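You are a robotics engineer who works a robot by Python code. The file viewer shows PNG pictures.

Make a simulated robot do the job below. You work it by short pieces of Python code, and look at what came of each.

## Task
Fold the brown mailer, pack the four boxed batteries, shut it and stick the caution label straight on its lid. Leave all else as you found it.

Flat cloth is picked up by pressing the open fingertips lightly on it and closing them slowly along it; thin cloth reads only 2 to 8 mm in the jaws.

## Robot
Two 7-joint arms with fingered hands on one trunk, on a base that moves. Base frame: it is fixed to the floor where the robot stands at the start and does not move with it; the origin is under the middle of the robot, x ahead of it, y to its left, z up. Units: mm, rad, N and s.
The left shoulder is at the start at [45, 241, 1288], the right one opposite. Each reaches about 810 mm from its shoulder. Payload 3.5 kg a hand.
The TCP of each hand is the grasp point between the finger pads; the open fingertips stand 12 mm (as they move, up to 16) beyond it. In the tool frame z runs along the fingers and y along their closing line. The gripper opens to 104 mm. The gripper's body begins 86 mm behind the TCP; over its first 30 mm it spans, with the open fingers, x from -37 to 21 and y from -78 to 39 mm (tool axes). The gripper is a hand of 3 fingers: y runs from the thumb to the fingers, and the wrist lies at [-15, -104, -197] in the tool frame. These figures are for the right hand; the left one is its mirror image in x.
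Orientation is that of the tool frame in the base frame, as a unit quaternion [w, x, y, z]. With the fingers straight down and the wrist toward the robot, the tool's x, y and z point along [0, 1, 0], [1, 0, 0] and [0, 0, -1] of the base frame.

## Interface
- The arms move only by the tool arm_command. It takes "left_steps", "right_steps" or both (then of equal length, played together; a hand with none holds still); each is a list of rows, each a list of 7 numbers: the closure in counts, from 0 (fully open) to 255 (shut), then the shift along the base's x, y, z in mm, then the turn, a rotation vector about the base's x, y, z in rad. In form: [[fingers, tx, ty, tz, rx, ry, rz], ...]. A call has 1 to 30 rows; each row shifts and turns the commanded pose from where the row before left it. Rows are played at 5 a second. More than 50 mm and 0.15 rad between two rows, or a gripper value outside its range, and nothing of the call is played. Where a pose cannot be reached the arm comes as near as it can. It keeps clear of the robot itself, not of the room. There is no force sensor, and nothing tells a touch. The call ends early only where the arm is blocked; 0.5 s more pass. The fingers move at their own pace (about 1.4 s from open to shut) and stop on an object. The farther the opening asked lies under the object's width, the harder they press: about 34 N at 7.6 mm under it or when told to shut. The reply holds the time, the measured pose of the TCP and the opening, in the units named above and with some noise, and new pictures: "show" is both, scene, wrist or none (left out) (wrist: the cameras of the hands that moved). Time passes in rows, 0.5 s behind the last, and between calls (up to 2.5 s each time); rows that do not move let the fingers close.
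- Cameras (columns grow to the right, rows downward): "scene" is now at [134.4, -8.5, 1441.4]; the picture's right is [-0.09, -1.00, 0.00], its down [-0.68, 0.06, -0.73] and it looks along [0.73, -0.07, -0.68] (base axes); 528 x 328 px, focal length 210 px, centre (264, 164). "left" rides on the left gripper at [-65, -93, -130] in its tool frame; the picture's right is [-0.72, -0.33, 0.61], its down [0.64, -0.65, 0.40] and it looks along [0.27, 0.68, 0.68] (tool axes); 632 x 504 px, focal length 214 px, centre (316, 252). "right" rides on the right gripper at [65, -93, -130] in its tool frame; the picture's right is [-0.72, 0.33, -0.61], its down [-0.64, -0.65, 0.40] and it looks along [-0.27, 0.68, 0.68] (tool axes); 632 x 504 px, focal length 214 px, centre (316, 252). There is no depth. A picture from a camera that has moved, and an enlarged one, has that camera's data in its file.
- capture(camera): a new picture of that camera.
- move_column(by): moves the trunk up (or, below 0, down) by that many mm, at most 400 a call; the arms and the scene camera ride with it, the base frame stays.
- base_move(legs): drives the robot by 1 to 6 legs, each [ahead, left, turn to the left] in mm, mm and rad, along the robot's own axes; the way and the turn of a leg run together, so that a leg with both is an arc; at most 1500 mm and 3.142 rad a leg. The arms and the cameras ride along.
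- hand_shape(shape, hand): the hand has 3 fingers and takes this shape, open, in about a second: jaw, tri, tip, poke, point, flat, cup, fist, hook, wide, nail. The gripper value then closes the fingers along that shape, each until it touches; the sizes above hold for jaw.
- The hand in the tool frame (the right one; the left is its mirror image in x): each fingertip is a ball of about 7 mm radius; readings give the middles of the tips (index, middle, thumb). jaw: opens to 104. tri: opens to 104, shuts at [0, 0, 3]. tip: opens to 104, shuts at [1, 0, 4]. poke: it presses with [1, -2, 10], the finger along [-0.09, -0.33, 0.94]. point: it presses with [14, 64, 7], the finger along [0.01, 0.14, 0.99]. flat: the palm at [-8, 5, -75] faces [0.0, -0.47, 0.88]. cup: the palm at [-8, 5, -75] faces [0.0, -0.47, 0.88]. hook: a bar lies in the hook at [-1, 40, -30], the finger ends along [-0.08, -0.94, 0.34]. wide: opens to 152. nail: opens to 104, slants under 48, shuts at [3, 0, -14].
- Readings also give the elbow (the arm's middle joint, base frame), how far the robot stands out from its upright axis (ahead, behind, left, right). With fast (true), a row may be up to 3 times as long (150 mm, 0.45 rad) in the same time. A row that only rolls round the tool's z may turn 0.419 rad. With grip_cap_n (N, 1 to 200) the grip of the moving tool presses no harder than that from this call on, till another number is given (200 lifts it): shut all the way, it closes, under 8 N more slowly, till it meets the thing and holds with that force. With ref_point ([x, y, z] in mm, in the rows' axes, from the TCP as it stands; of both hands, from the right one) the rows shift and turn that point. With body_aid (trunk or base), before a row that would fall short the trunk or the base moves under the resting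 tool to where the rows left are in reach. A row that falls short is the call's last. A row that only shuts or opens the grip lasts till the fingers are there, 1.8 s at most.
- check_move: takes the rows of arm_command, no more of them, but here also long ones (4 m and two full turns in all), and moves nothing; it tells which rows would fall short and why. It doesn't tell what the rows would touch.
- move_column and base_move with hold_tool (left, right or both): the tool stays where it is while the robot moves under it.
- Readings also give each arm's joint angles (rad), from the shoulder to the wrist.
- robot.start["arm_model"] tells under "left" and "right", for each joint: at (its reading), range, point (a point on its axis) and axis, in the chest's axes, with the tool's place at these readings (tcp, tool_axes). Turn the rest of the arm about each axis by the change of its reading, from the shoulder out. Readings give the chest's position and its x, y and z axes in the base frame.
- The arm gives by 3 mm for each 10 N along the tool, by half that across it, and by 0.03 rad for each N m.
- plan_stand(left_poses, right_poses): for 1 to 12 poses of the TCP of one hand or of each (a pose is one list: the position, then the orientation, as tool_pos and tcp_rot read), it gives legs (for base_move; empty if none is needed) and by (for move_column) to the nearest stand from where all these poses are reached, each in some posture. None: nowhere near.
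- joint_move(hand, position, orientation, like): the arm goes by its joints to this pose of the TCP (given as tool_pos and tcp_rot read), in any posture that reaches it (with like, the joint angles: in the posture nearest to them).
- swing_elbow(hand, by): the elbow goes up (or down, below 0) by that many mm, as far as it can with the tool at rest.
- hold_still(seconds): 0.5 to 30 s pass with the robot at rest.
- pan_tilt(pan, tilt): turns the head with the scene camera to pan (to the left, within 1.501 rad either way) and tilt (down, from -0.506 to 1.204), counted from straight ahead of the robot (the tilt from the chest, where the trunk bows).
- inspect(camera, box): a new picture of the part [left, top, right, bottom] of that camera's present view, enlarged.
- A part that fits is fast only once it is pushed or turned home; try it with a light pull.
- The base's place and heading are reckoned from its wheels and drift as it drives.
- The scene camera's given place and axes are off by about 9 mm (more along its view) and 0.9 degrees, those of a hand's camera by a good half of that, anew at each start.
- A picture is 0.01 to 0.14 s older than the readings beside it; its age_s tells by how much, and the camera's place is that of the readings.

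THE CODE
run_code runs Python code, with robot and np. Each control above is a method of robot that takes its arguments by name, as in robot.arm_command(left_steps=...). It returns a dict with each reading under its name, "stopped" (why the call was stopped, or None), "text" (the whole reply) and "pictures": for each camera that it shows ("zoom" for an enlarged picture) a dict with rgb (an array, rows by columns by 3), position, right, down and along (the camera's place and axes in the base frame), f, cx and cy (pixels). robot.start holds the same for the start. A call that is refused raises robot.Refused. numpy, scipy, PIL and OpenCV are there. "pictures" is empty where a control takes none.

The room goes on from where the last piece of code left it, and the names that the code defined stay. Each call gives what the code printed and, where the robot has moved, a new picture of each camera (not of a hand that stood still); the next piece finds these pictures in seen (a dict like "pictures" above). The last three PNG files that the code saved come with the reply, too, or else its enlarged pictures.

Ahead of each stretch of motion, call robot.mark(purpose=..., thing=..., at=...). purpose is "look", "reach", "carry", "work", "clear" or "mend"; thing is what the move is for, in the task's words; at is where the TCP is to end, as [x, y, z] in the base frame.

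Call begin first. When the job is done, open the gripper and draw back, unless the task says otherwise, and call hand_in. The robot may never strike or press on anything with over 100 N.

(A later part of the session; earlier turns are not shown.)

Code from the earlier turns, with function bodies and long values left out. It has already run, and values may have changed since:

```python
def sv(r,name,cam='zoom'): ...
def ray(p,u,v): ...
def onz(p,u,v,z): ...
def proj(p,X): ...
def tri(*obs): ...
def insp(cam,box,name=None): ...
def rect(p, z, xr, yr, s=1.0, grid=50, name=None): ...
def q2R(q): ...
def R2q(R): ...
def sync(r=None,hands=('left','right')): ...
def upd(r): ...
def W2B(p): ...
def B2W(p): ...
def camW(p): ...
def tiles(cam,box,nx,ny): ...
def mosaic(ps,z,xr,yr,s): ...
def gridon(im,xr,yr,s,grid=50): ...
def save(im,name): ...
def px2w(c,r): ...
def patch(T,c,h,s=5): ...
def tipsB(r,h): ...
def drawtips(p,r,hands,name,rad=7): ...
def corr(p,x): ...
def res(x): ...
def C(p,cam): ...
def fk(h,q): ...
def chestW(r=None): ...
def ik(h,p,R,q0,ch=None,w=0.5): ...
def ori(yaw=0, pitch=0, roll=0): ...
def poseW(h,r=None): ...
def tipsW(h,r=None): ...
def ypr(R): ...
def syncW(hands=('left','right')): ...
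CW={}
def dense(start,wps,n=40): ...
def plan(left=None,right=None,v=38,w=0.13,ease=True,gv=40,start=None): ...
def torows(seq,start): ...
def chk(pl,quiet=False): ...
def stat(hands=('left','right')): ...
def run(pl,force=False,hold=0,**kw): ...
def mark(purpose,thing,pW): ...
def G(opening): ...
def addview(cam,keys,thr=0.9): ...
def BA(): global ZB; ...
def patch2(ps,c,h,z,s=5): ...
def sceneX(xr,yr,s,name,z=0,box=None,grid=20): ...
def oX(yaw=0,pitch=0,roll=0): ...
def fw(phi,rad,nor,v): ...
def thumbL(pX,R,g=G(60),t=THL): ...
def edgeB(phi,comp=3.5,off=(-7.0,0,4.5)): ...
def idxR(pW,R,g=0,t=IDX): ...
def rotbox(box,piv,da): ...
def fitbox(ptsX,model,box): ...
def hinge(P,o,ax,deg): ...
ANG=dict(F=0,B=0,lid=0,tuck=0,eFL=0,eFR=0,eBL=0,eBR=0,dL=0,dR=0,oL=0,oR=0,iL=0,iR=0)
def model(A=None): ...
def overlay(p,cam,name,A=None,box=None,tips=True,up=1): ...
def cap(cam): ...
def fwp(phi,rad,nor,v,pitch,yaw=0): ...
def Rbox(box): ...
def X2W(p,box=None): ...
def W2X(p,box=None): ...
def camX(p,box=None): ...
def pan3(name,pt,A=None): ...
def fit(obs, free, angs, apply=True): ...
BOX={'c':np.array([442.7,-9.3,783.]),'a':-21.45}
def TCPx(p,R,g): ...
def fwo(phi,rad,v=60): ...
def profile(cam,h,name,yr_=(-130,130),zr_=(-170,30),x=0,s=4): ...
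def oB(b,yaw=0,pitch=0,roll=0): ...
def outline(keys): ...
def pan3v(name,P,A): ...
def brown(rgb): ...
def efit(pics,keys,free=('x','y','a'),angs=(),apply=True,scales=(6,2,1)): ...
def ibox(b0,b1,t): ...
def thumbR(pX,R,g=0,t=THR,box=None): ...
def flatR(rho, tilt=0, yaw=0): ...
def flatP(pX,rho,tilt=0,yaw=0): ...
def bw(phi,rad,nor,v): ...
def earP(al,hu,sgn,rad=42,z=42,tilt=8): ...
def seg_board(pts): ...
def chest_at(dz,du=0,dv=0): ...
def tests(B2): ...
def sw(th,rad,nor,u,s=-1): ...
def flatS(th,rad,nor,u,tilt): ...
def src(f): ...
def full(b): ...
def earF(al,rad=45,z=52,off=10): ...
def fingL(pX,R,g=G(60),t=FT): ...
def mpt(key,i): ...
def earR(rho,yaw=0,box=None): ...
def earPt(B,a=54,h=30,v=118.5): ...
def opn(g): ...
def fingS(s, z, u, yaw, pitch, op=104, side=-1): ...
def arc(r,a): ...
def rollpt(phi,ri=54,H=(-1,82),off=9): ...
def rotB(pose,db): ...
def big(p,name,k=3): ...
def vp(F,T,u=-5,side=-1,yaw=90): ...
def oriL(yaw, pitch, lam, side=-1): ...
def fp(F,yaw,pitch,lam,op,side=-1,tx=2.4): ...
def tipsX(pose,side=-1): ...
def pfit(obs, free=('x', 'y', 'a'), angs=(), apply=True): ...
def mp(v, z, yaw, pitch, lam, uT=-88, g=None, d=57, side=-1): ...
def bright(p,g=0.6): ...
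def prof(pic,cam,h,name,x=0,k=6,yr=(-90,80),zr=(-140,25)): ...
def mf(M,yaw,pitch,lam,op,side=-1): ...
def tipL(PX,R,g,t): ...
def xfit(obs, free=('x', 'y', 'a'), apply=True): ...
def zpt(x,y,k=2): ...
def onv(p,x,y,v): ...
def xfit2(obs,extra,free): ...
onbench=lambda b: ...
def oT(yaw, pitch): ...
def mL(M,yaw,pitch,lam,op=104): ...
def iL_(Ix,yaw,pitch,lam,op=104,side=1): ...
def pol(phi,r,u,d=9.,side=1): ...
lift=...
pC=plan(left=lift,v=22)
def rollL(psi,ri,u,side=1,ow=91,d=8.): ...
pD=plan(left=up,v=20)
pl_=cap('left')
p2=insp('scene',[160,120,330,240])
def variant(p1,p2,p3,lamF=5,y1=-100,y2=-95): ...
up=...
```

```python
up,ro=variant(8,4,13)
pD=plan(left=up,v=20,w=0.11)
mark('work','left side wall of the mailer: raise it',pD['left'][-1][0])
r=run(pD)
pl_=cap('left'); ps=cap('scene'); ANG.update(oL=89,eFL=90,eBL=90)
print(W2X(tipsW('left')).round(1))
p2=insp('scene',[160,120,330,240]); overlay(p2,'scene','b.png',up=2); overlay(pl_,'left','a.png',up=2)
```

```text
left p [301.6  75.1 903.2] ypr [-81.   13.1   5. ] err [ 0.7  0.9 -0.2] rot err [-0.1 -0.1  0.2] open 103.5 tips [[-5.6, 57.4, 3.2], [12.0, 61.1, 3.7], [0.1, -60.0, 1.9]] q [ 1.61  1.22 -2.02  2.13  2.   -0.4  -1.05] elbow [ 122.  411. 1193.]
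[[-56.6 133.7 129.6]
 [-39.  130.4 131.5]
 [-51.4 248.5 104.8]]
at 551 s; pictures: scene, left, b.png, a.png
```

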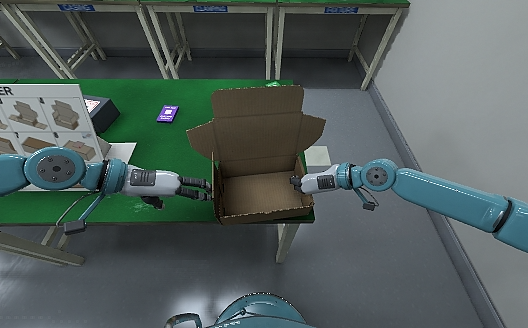

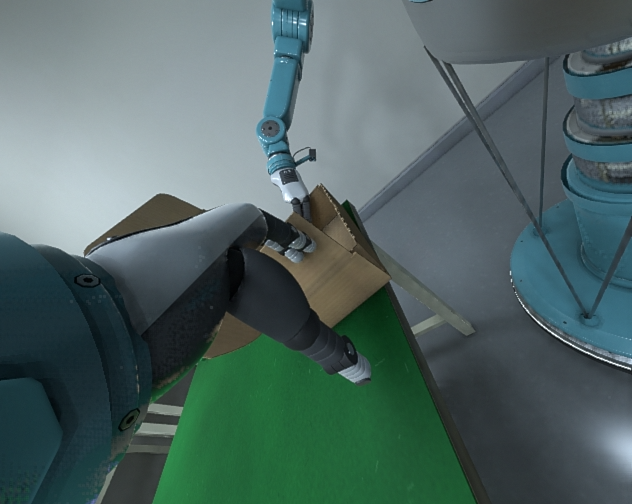

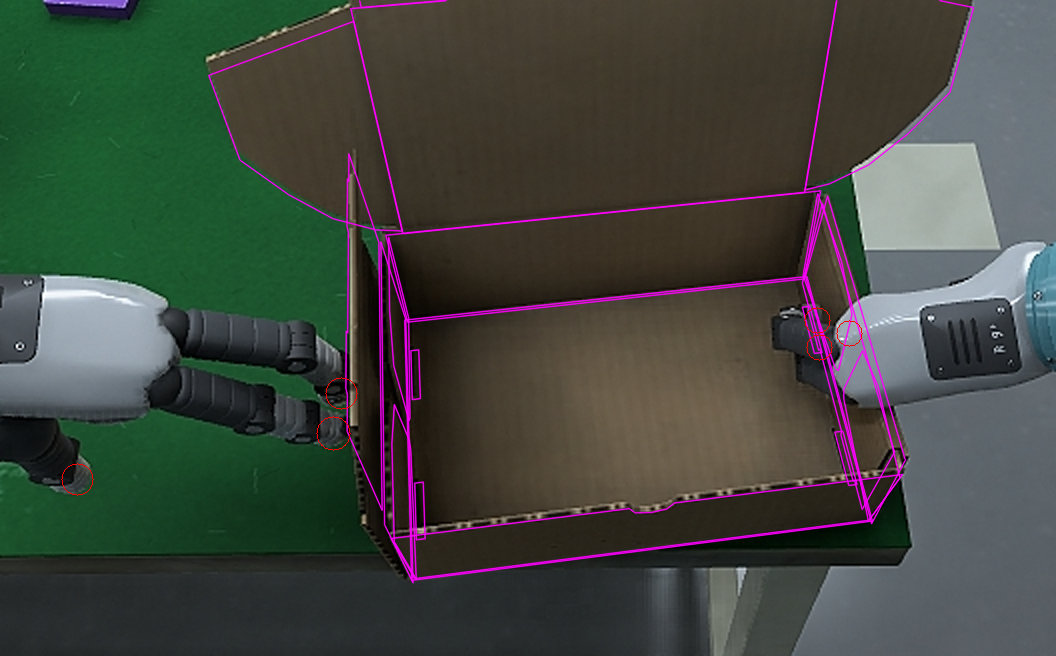

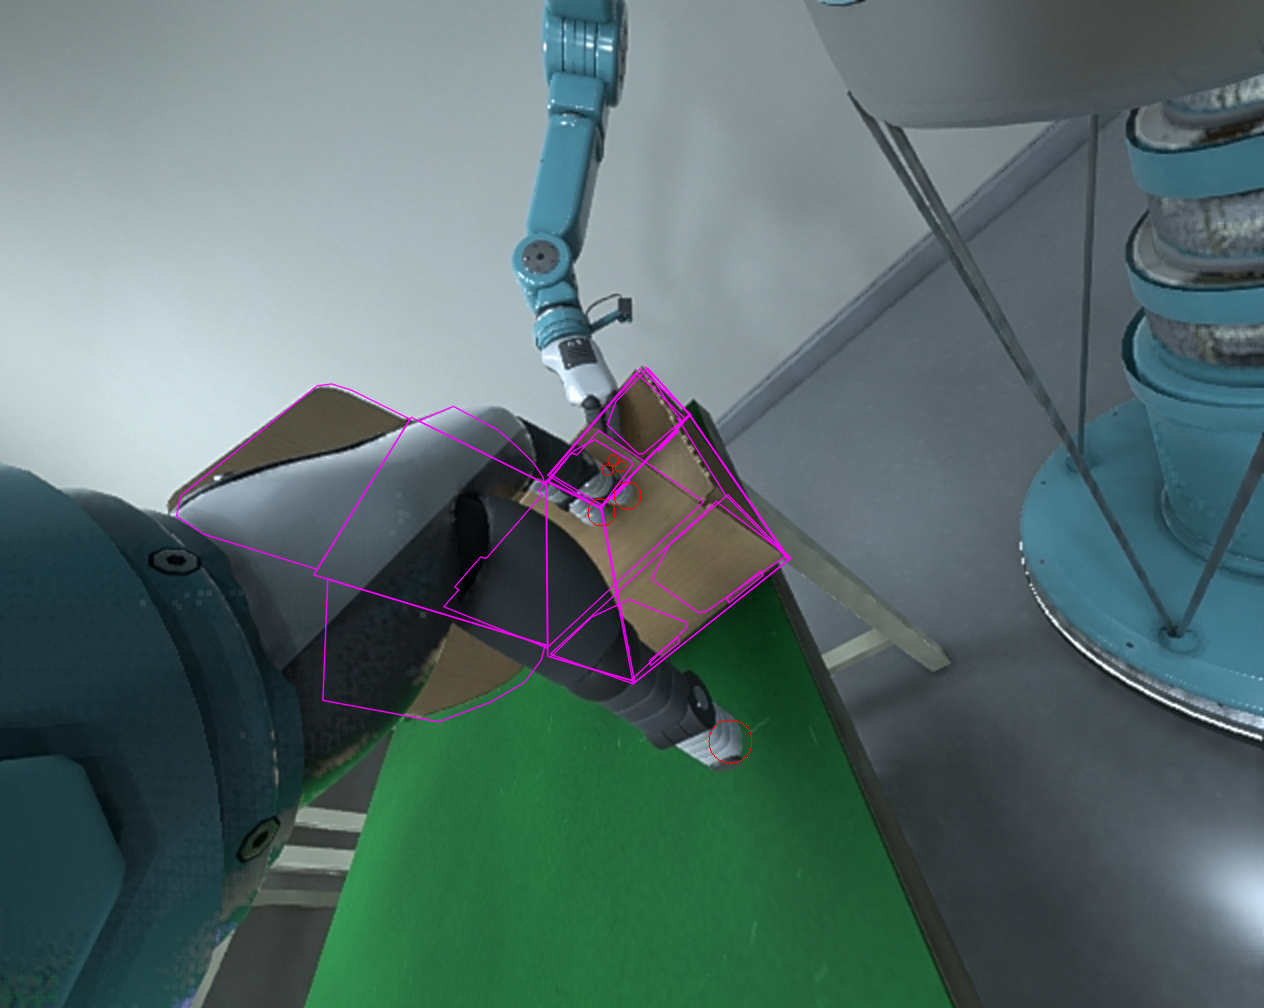

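```python
ro=[iL_(rollL(a,46+a/30,-56),-90,pp,4) for a,pp in ((15,15),(35,16),(60,14),(85,10))]
pE=plan(left=ro,v=16)
mark('work','left inner wall of the mailer: roll it over the ears',pE['left'][-1][0])
r=run(pE)
pl_=cap('left'); ps=cap('scene'); ANG.update(oL=91,iL=85)
print(W2X(tipsW('left')).round(1))
p2=insp('scene',[160,120,330,240]); overlay(p2,'scene','b.png',up=2); overlay(pl_,'left','a.png',up=2)
```

```text
left p [311.8  10.6 870.9] ypr [-81.6  10.3   3.9] err [ 0.4 -0.1  0.6] rot err [-0.3 -0.  -0. ] open 101.3 tips [[-5.6, 57.4, 3.2], [11.4, 61.3, 3.8], [0.1, -60.0, 1.9]] q [ 1.69  0.91 -2.2   2.07  1.61 -0.22 -0.53] elbow [ 195.  362. 1198.]
[[-55.3  68.   94.6]
 [-38.3  64.3  95.9]
 [-49.7 183.9  75.3]]
at 553 s; pictures: scene, left, b.png, a.png
```

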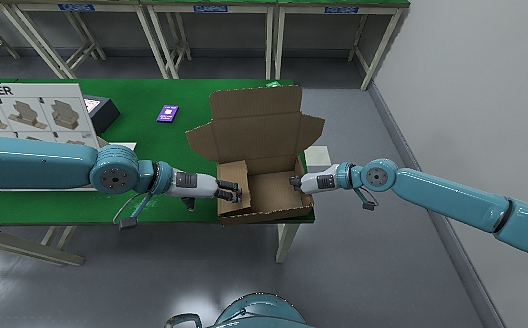

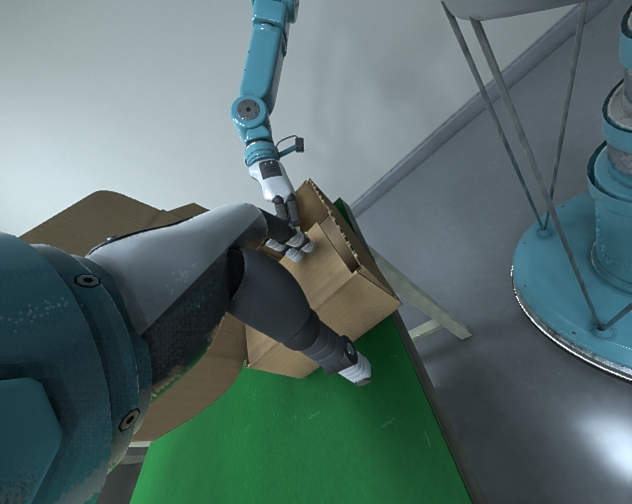

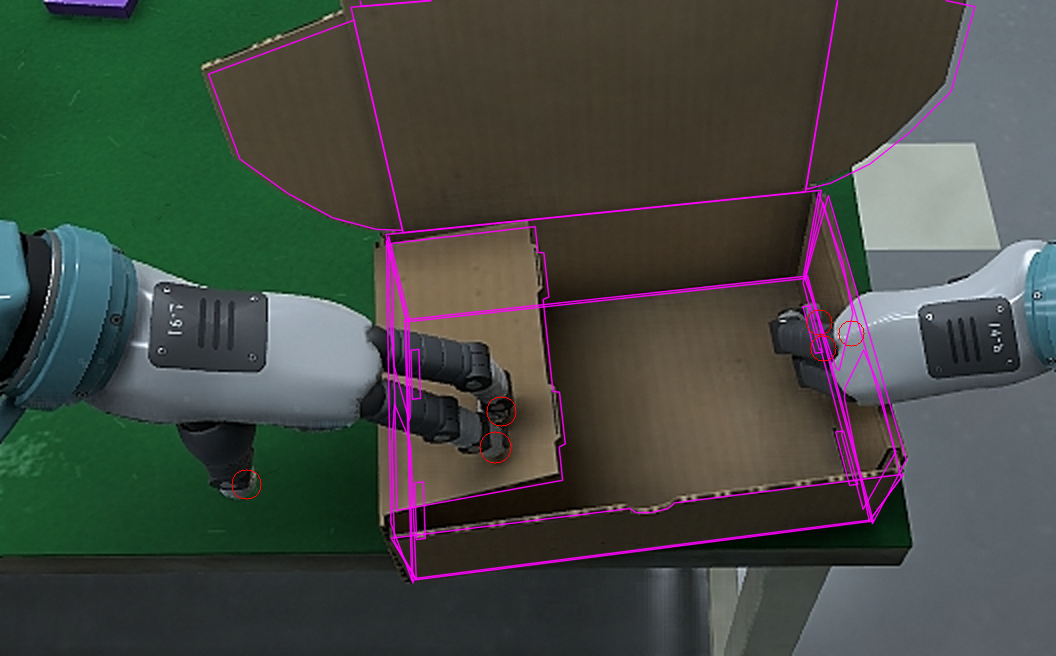

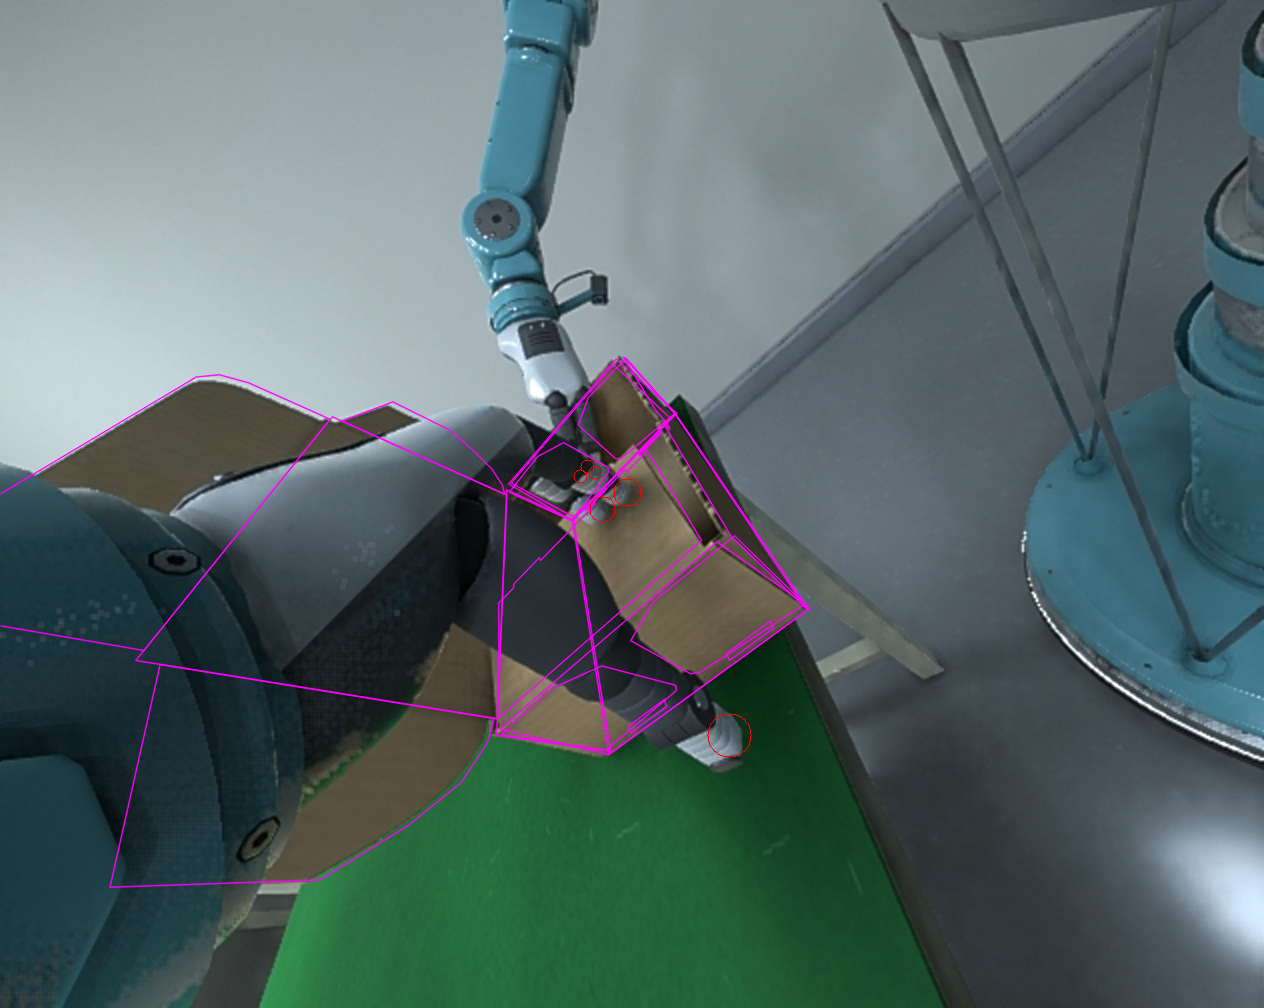

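```python
ro=[iL_(rollL(a,46+a/30,-55,ow=90),-90,pp,3,op) for a,pp,op in ((100,5,81),(115,0,59),(128,-4,45))]
pE=plan(left=ro,v=14,gv=24,ease=False)
print([round(x[2]) for x in pE['left']])
r=run(pE,grip_cap_n=9)
pl_=cap('left'); ps=cap('scene'); ANG.update(oL=90,iL=128)
print(W2X(tipsW('left')).round(1))
p2=insp('scene',[190,140,290,235]); overlay(p2,'scene','b.png',up=2); overlay(pl_,'left','a.png',up=2)
zr=insp('left',[300,180,420,310]); big(bright(zr,0.7),'c.png',2)
```

```text
[21, 41, 62, 83, 103, 124, 145]
left p [317.  -15.9 845.5] ypr [-82.6  -4.    3.2] err [ 1.  -1.2  0.8] rot err [-0.  -0.2 -0.1] open 54.7 tips [[-6.4, 31.7, 3.6], [11.1, 38.3, 4.0], [-0.2, -31.9, 3.1]] q [ 1.65  0.67 -2.12  2.    1.22 -0.49 -0.01] elbow [ 244.  305. 1191.]
[[-54.6  66.9  56.4]
 [-37.1  60.2  56.5]
 [-48.3 130.2  61.6]]
at 555 s; pictures: scene, left, b.png, a.png, c.png
```

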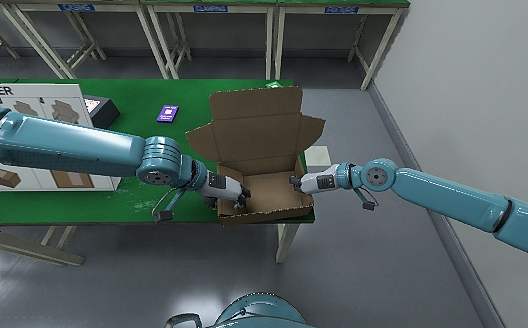

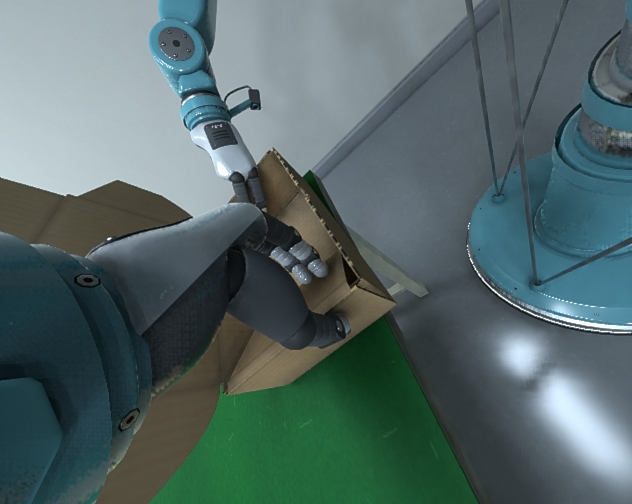

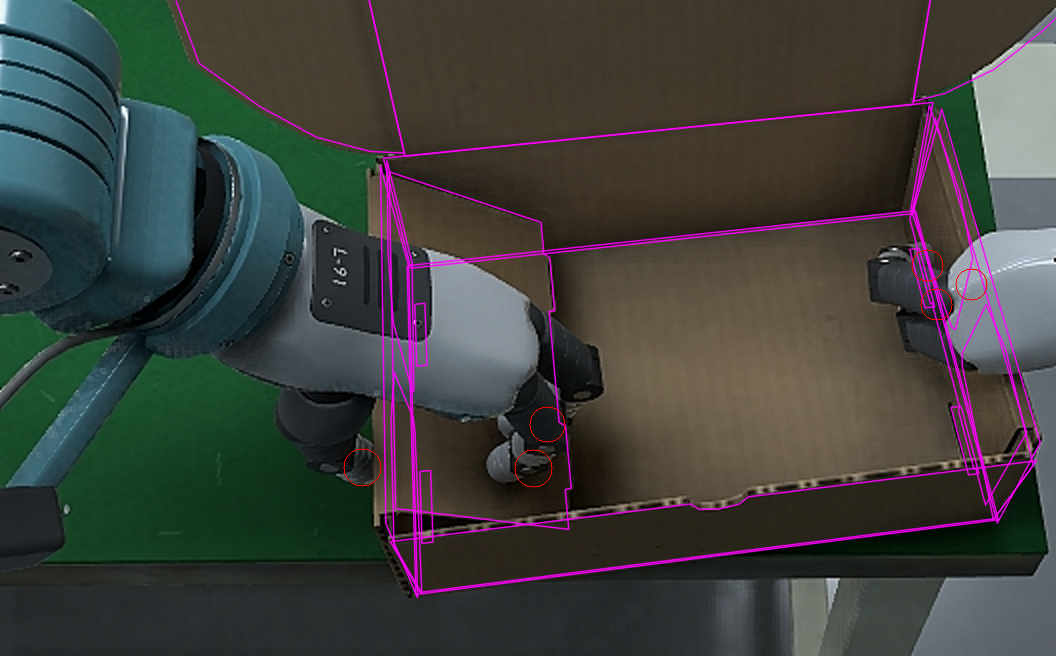

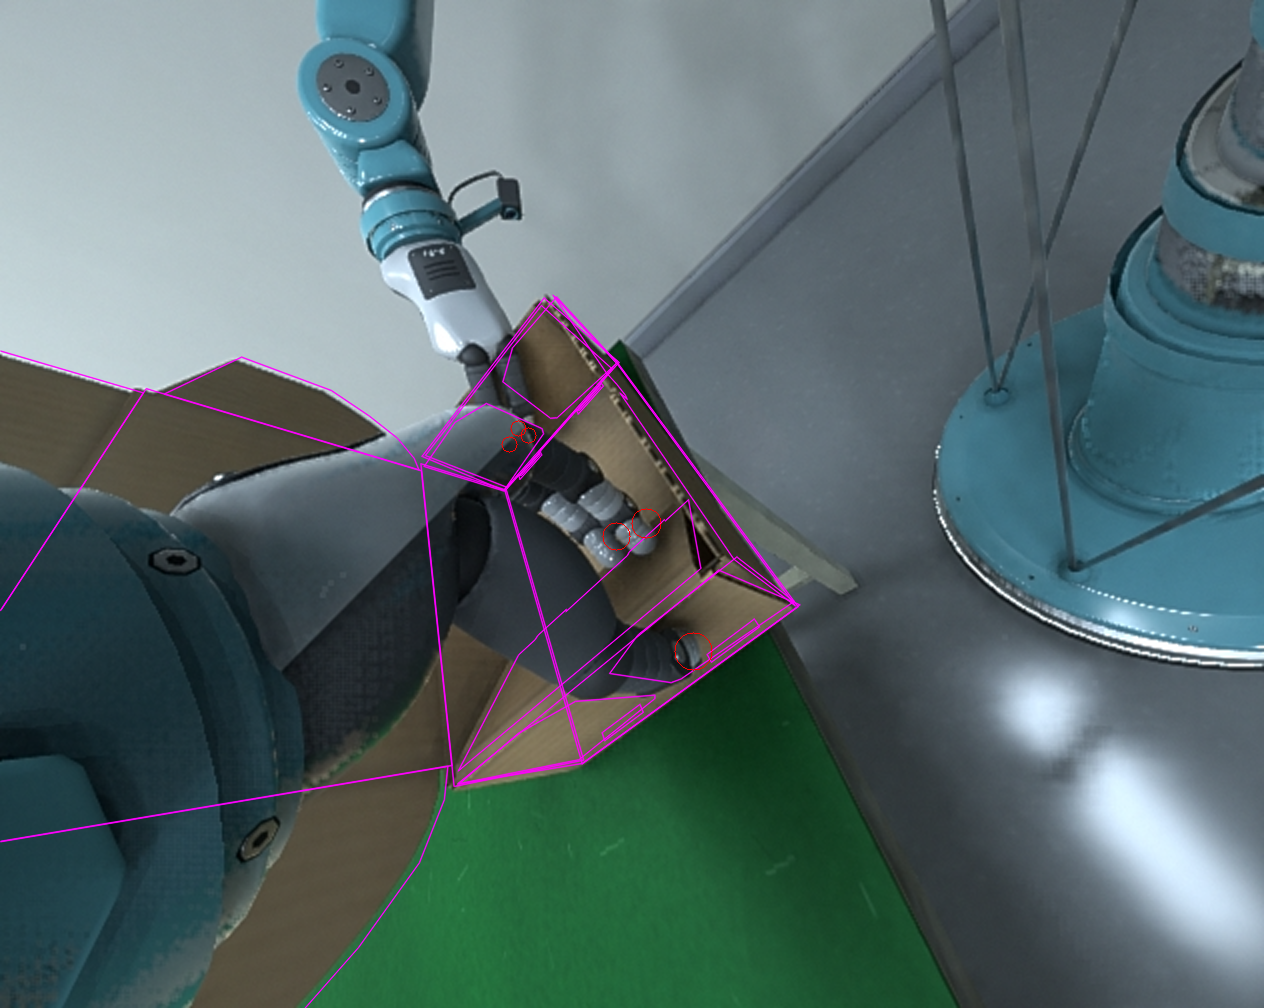

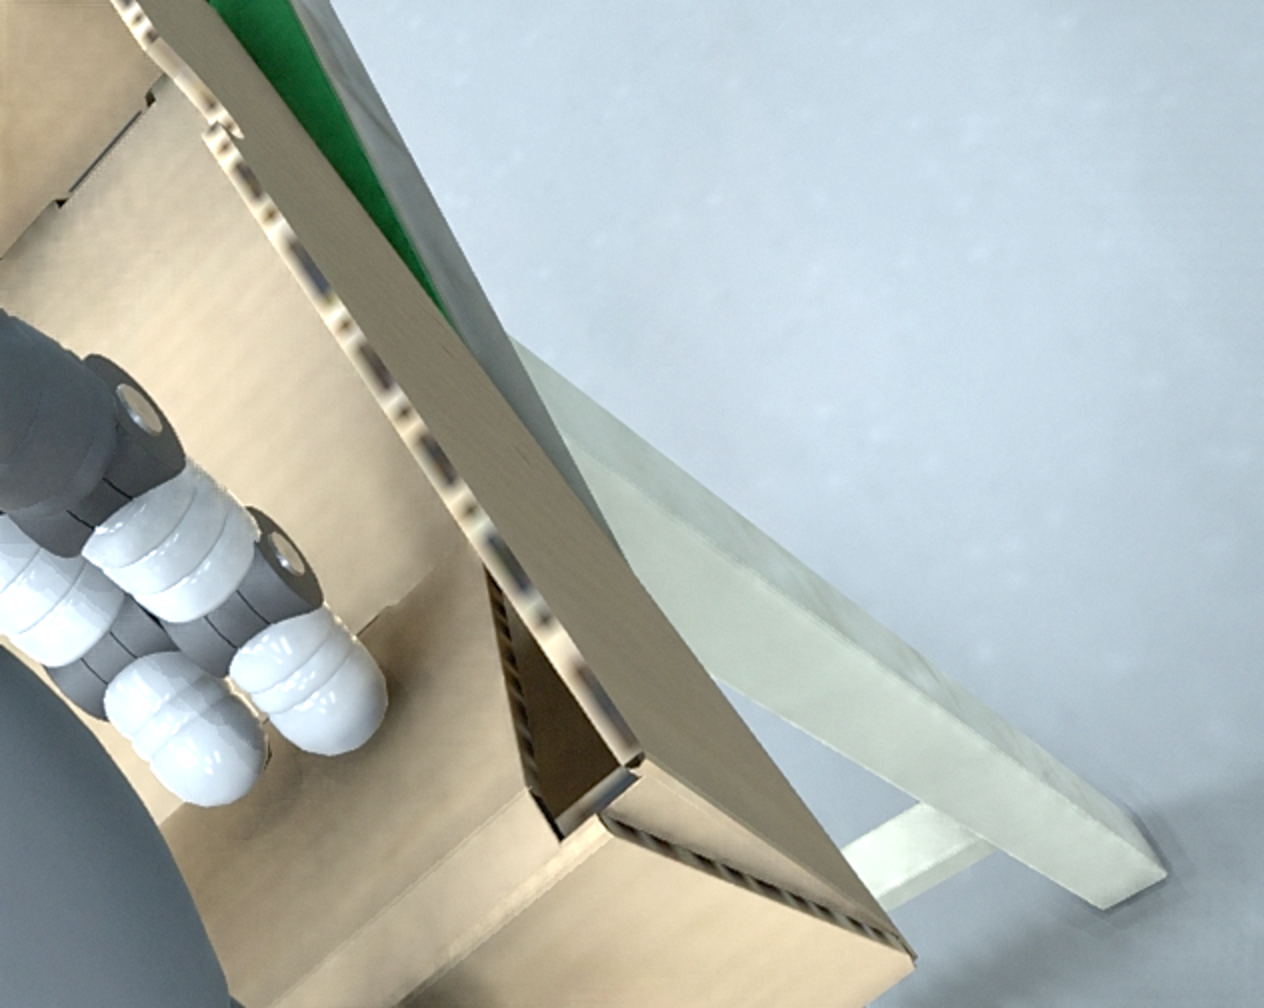

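```python
ro=[iL_(rollL(a,46+a/30,-54,ow=90),-90,pp,3,op) for a,pp,op in ((145,-6,37),(160,-6,25))]
pE=plan(left=ro,v=9,gv=12,ease=False)
print([round(x[2]) for x in pE['left']])
r=run(pE,hold=2)
pl_=cap('left'); ps=cap('scene'); ANG.update(oL=90,iL=160)
print(W2X(tipsW('left')).round(1))
p2=insp('scene',[190,140,290,235]); overlay(p2,'scene','b.png',up=2); overlay(pl_,'left','a.png',up=2)
zr=insp('left',[300,180,420,310]); big(bright(zr,0.7),'c.png',2)
```

```text
[154, 164, 174, 184, 194]
left p [316.1  -5.9 823.1] ypr [-82.4  -5.9   3. ] err [0.3 0.1 0.9] rot err [-0.1 -0.1  0.2] open 24.8 tips [[-6.5, 14.7, 3.6], [11.1, 17.4, 3.4], [-0.1, -19.7, 1.6]] q [ 1.61  0.66 -2.13  1.96  1.19 -0.49 -0.01] elbow [ 244.  305. 1179.]
[[-54.1  94.   34.7]
 [-36.6  91.3  35.5]
 [-48.  128.   40.5]]
at 557 s; pictures: scene, left, b.png, a.png, c.png
```

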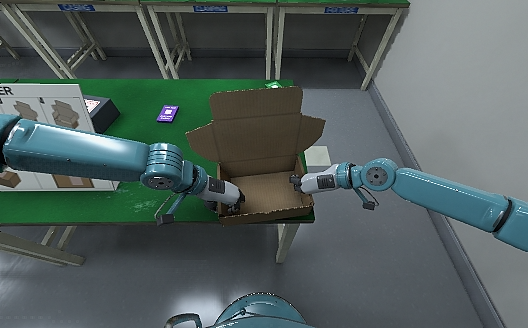

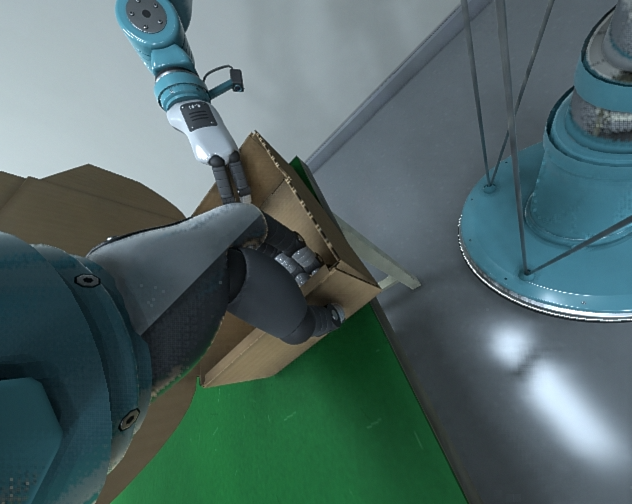

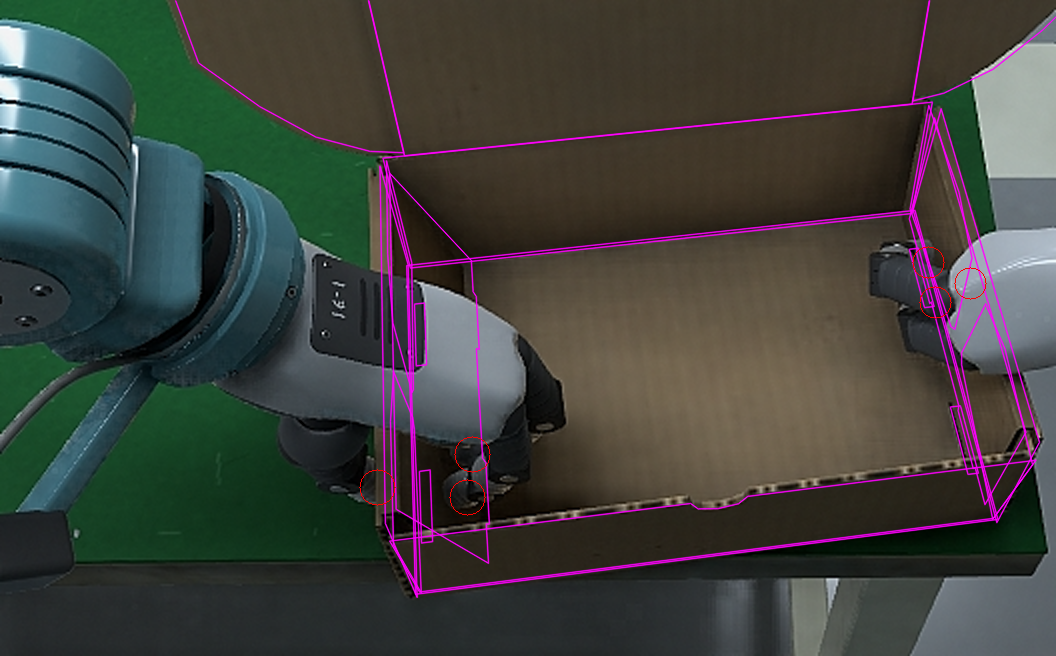

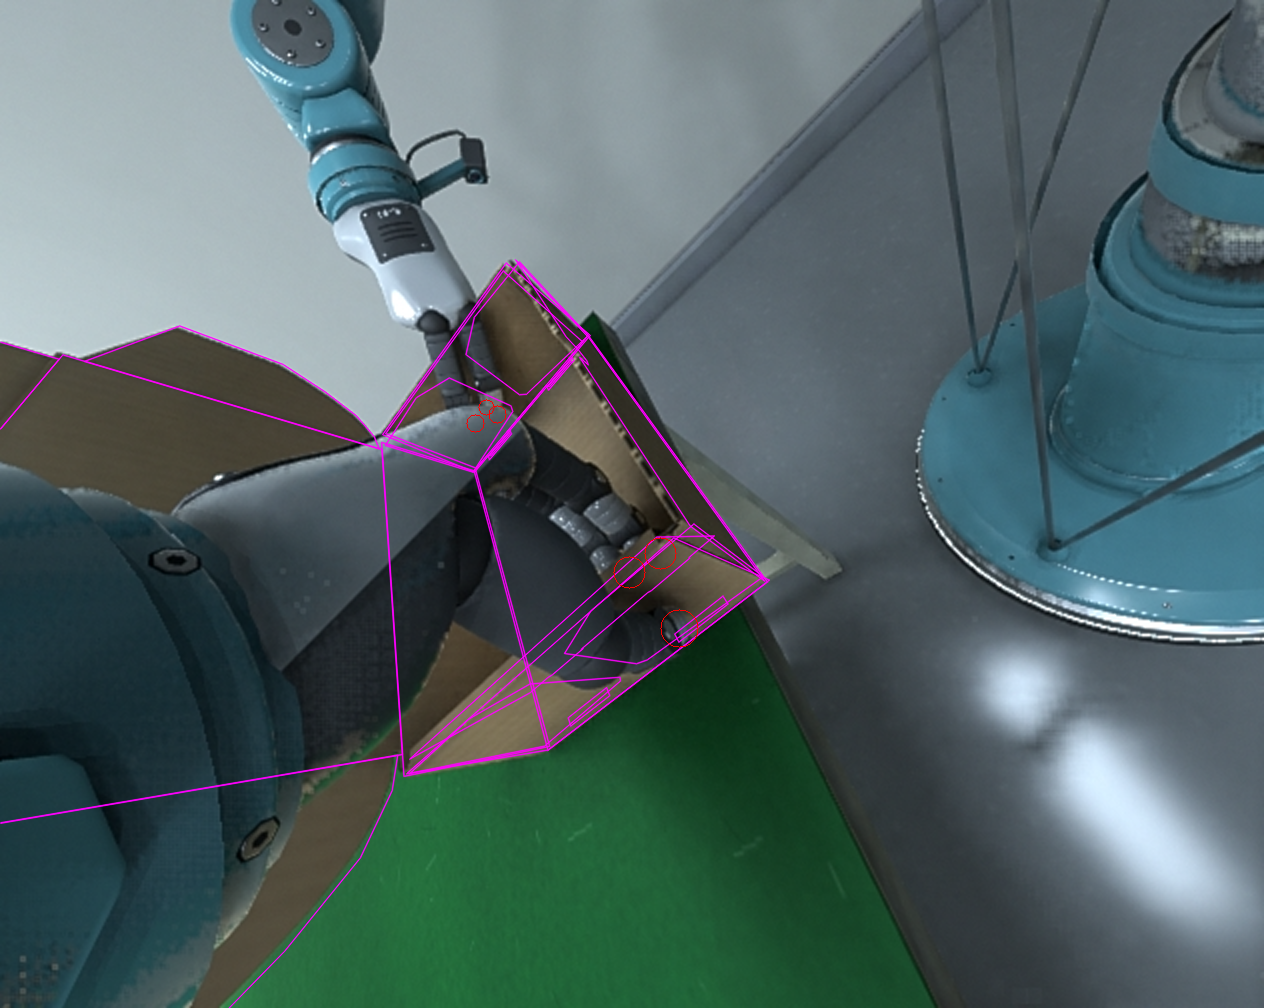

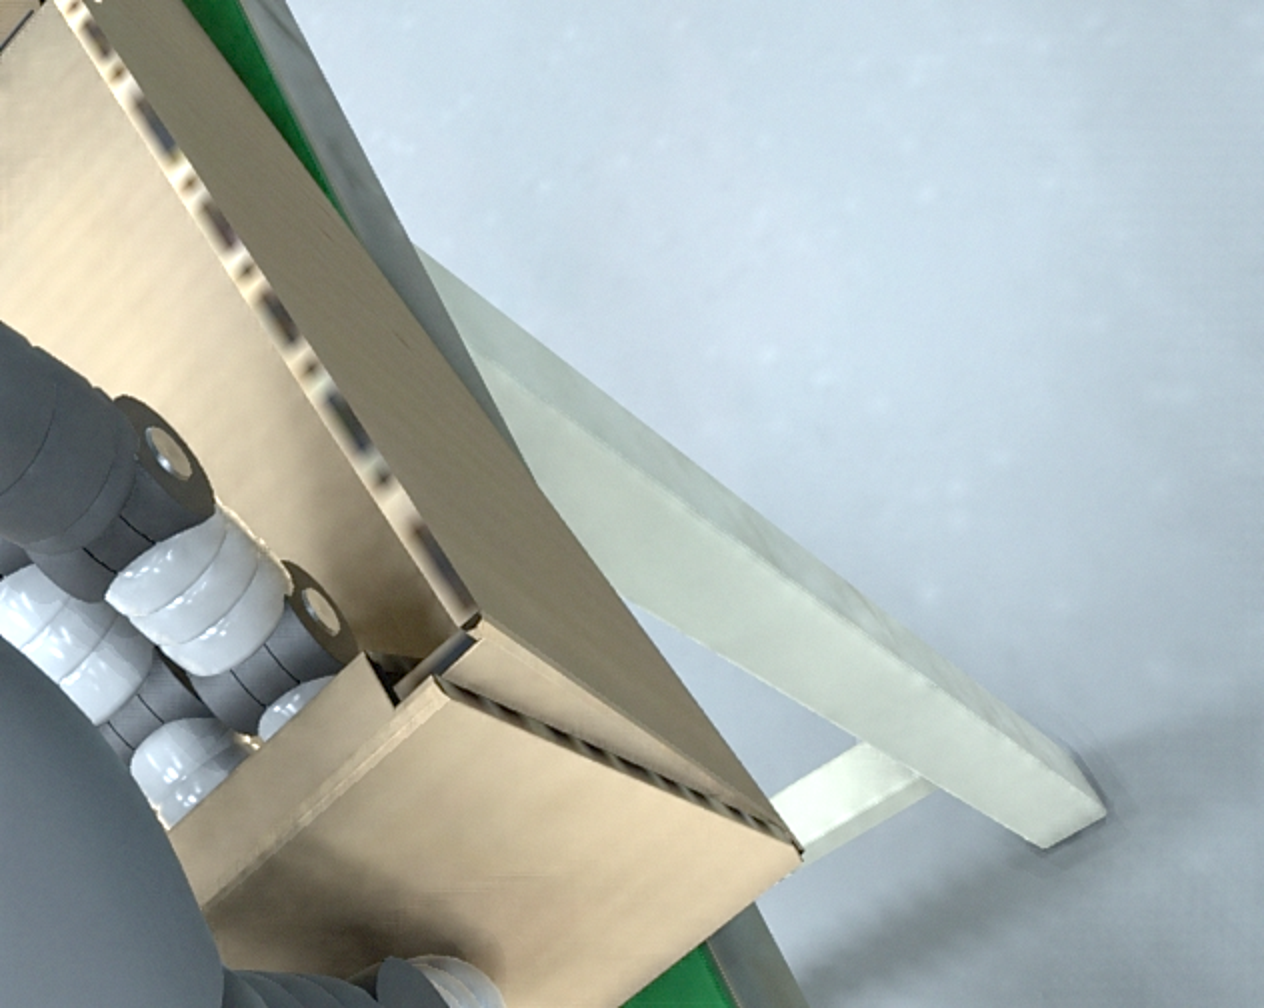

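```python
Rf=oriL(-90,-3,3,1)
pF=plan(left=[(X2W([-48,114,35]),oriL(-90,-5,3,1),G(14)),(X2W([-48,118.5,31]),Rf,255)],v=4,gv=15,ease=False)
print([round(x[2]) for x in pF['left']])
mark('work','left inner wall of the mailer: press it out against the ears',pF['left'][-1][0])
r=run(pF,hold=3,grip_cap_n=12)
pl_=cap('left'); ps=cap('scene'); ANG.update(oL=90,iL=180)
print(W2X(tipsW('left')).round(1))
p2=insp('scene',[205,150,265,225]); big(bright(p2,0.6),'b.png',2)
zr=insp('left',[300,200,400,310]); big(bright(zr,0.7),'c.png',2)
zr=insp('left',[170,320,270,400]); big(bright(zr,0.7),'a.png',2)
```

```text
[206, 218, 230, 243, 255]
left p [315.6  -2.  821.5] ypr [-82.4  -2.1   3.3] err [ 1.  -6.2  7.5] rot err [-0.9 -0.4  0.1] open 21.0 tips [[-5.7, 16.0, 4.3], [11.6, 17.1, 2.9], [0.1, -14.9, 1.2]] q [ 1.59  0.71 -2.14  1.96  1.21 -0.41 -0.08] elbow [ 236.  314. 1176.]
[[-53.2  96.4  33.3]
 [-36.   95.2  35.7]
 [-47.7 127.1  37.9]]
at 559 s; pictures: scene, left, b.png, c.png, a.png
```

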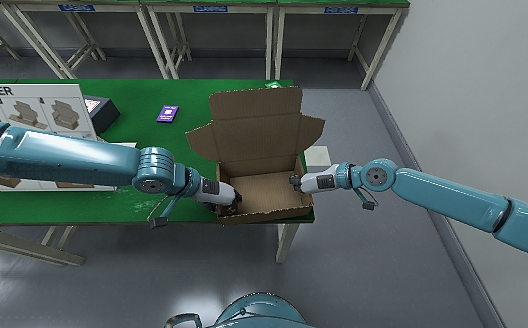

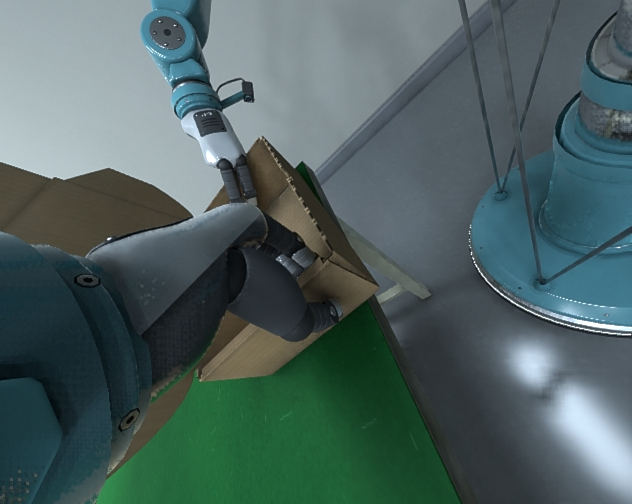

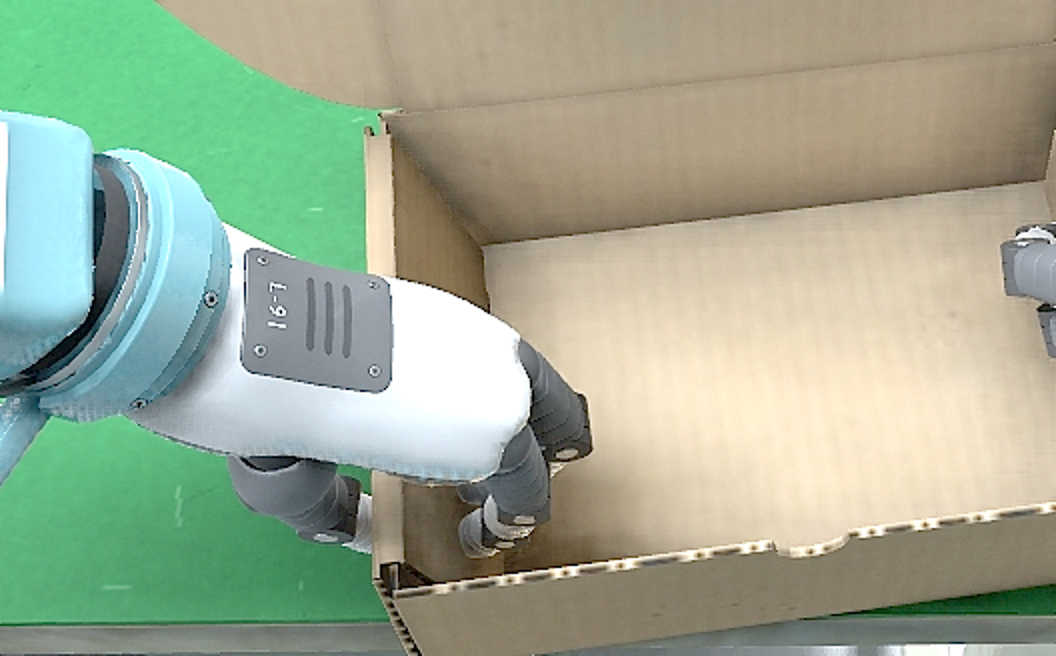

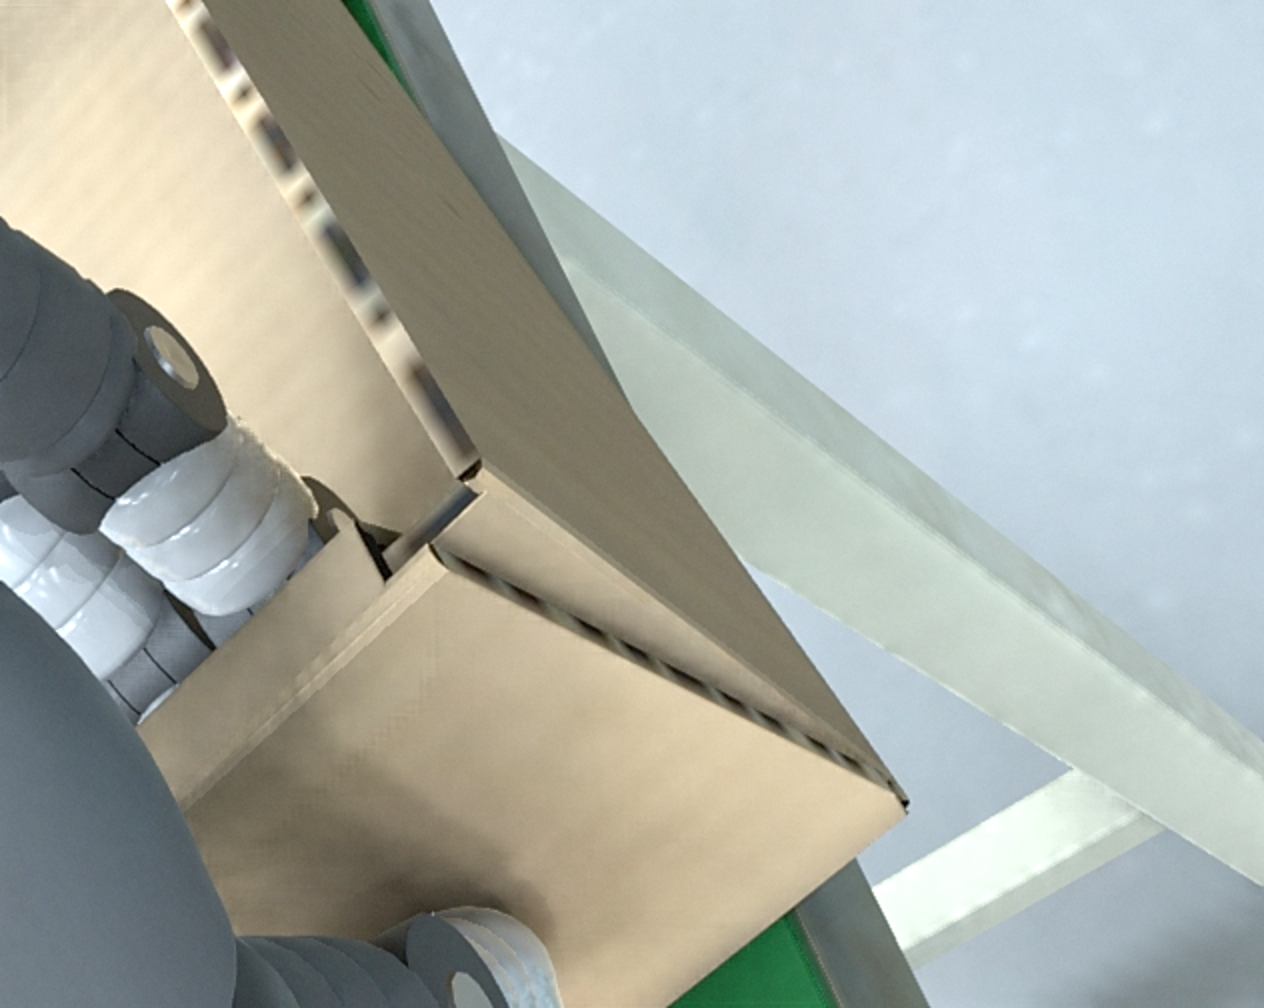

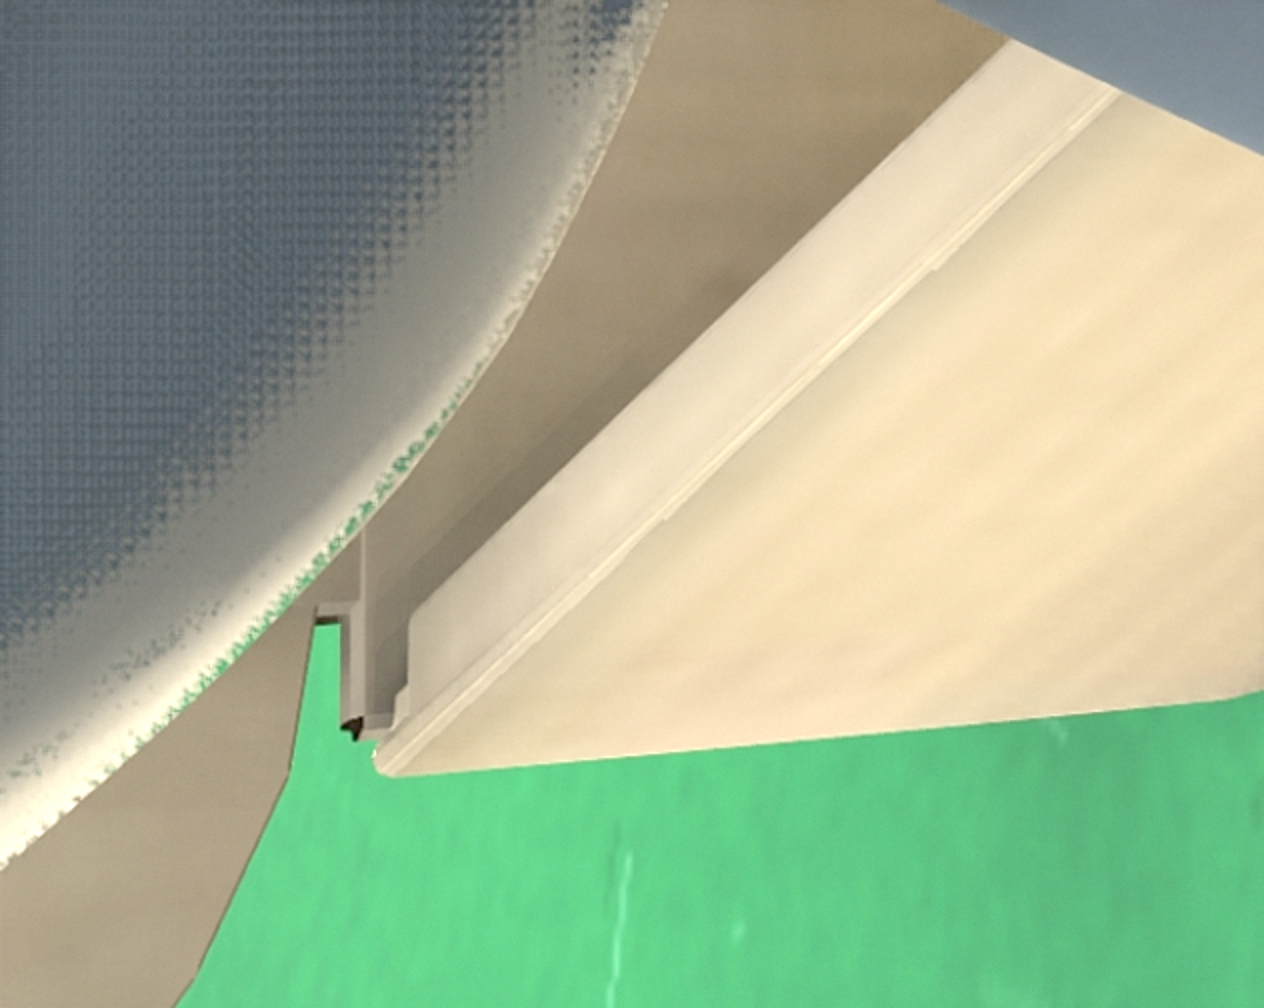

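```python
p,R,g=CW['left']
mark('mend','left inner wall of the mailer: let its tabs slide to the slots',p+[0,0,10])
r=run(plan(left=[(p+Rbox(BOX).apply([0,-2,6.]),R,255),(p+Rbox(BOX).apply([0,-1,10.5]),R,255)],v=2.5,ease=False),hold=4)
print(W2X(tipsW('left')).round(1))
p2=insp('scene',[205,150,265,225]); big(bright(p2,0.6),'b.png',2)
zr=insp('left',[300,200,400,310]); big(bright(zr,0.7),'c.png',2)
```

```text
left p [316.1  -0.9 824.2] ypr [-82.4  -2.6   3.3] err [ 1.3 -4.2 -0.3] rot err [-0.4 -0.3  0.1] open 20.6 tips [[-5.7, 16.0, 4.3], [11.6, 17.1, 2.9], [0.1, -14.5, 1.6]] q [ 1.6   0.72 -2.14  1.97  1.21 -0.43 -0.08] elbow [ 236.  320. 1179.]
[[-52.7  97.4  35.9]
 [-35.5  96.2  38.2]
 [-47.1 127.7  40.3]]
at 561 s; pictures: scene, left, b.png, c.png
```

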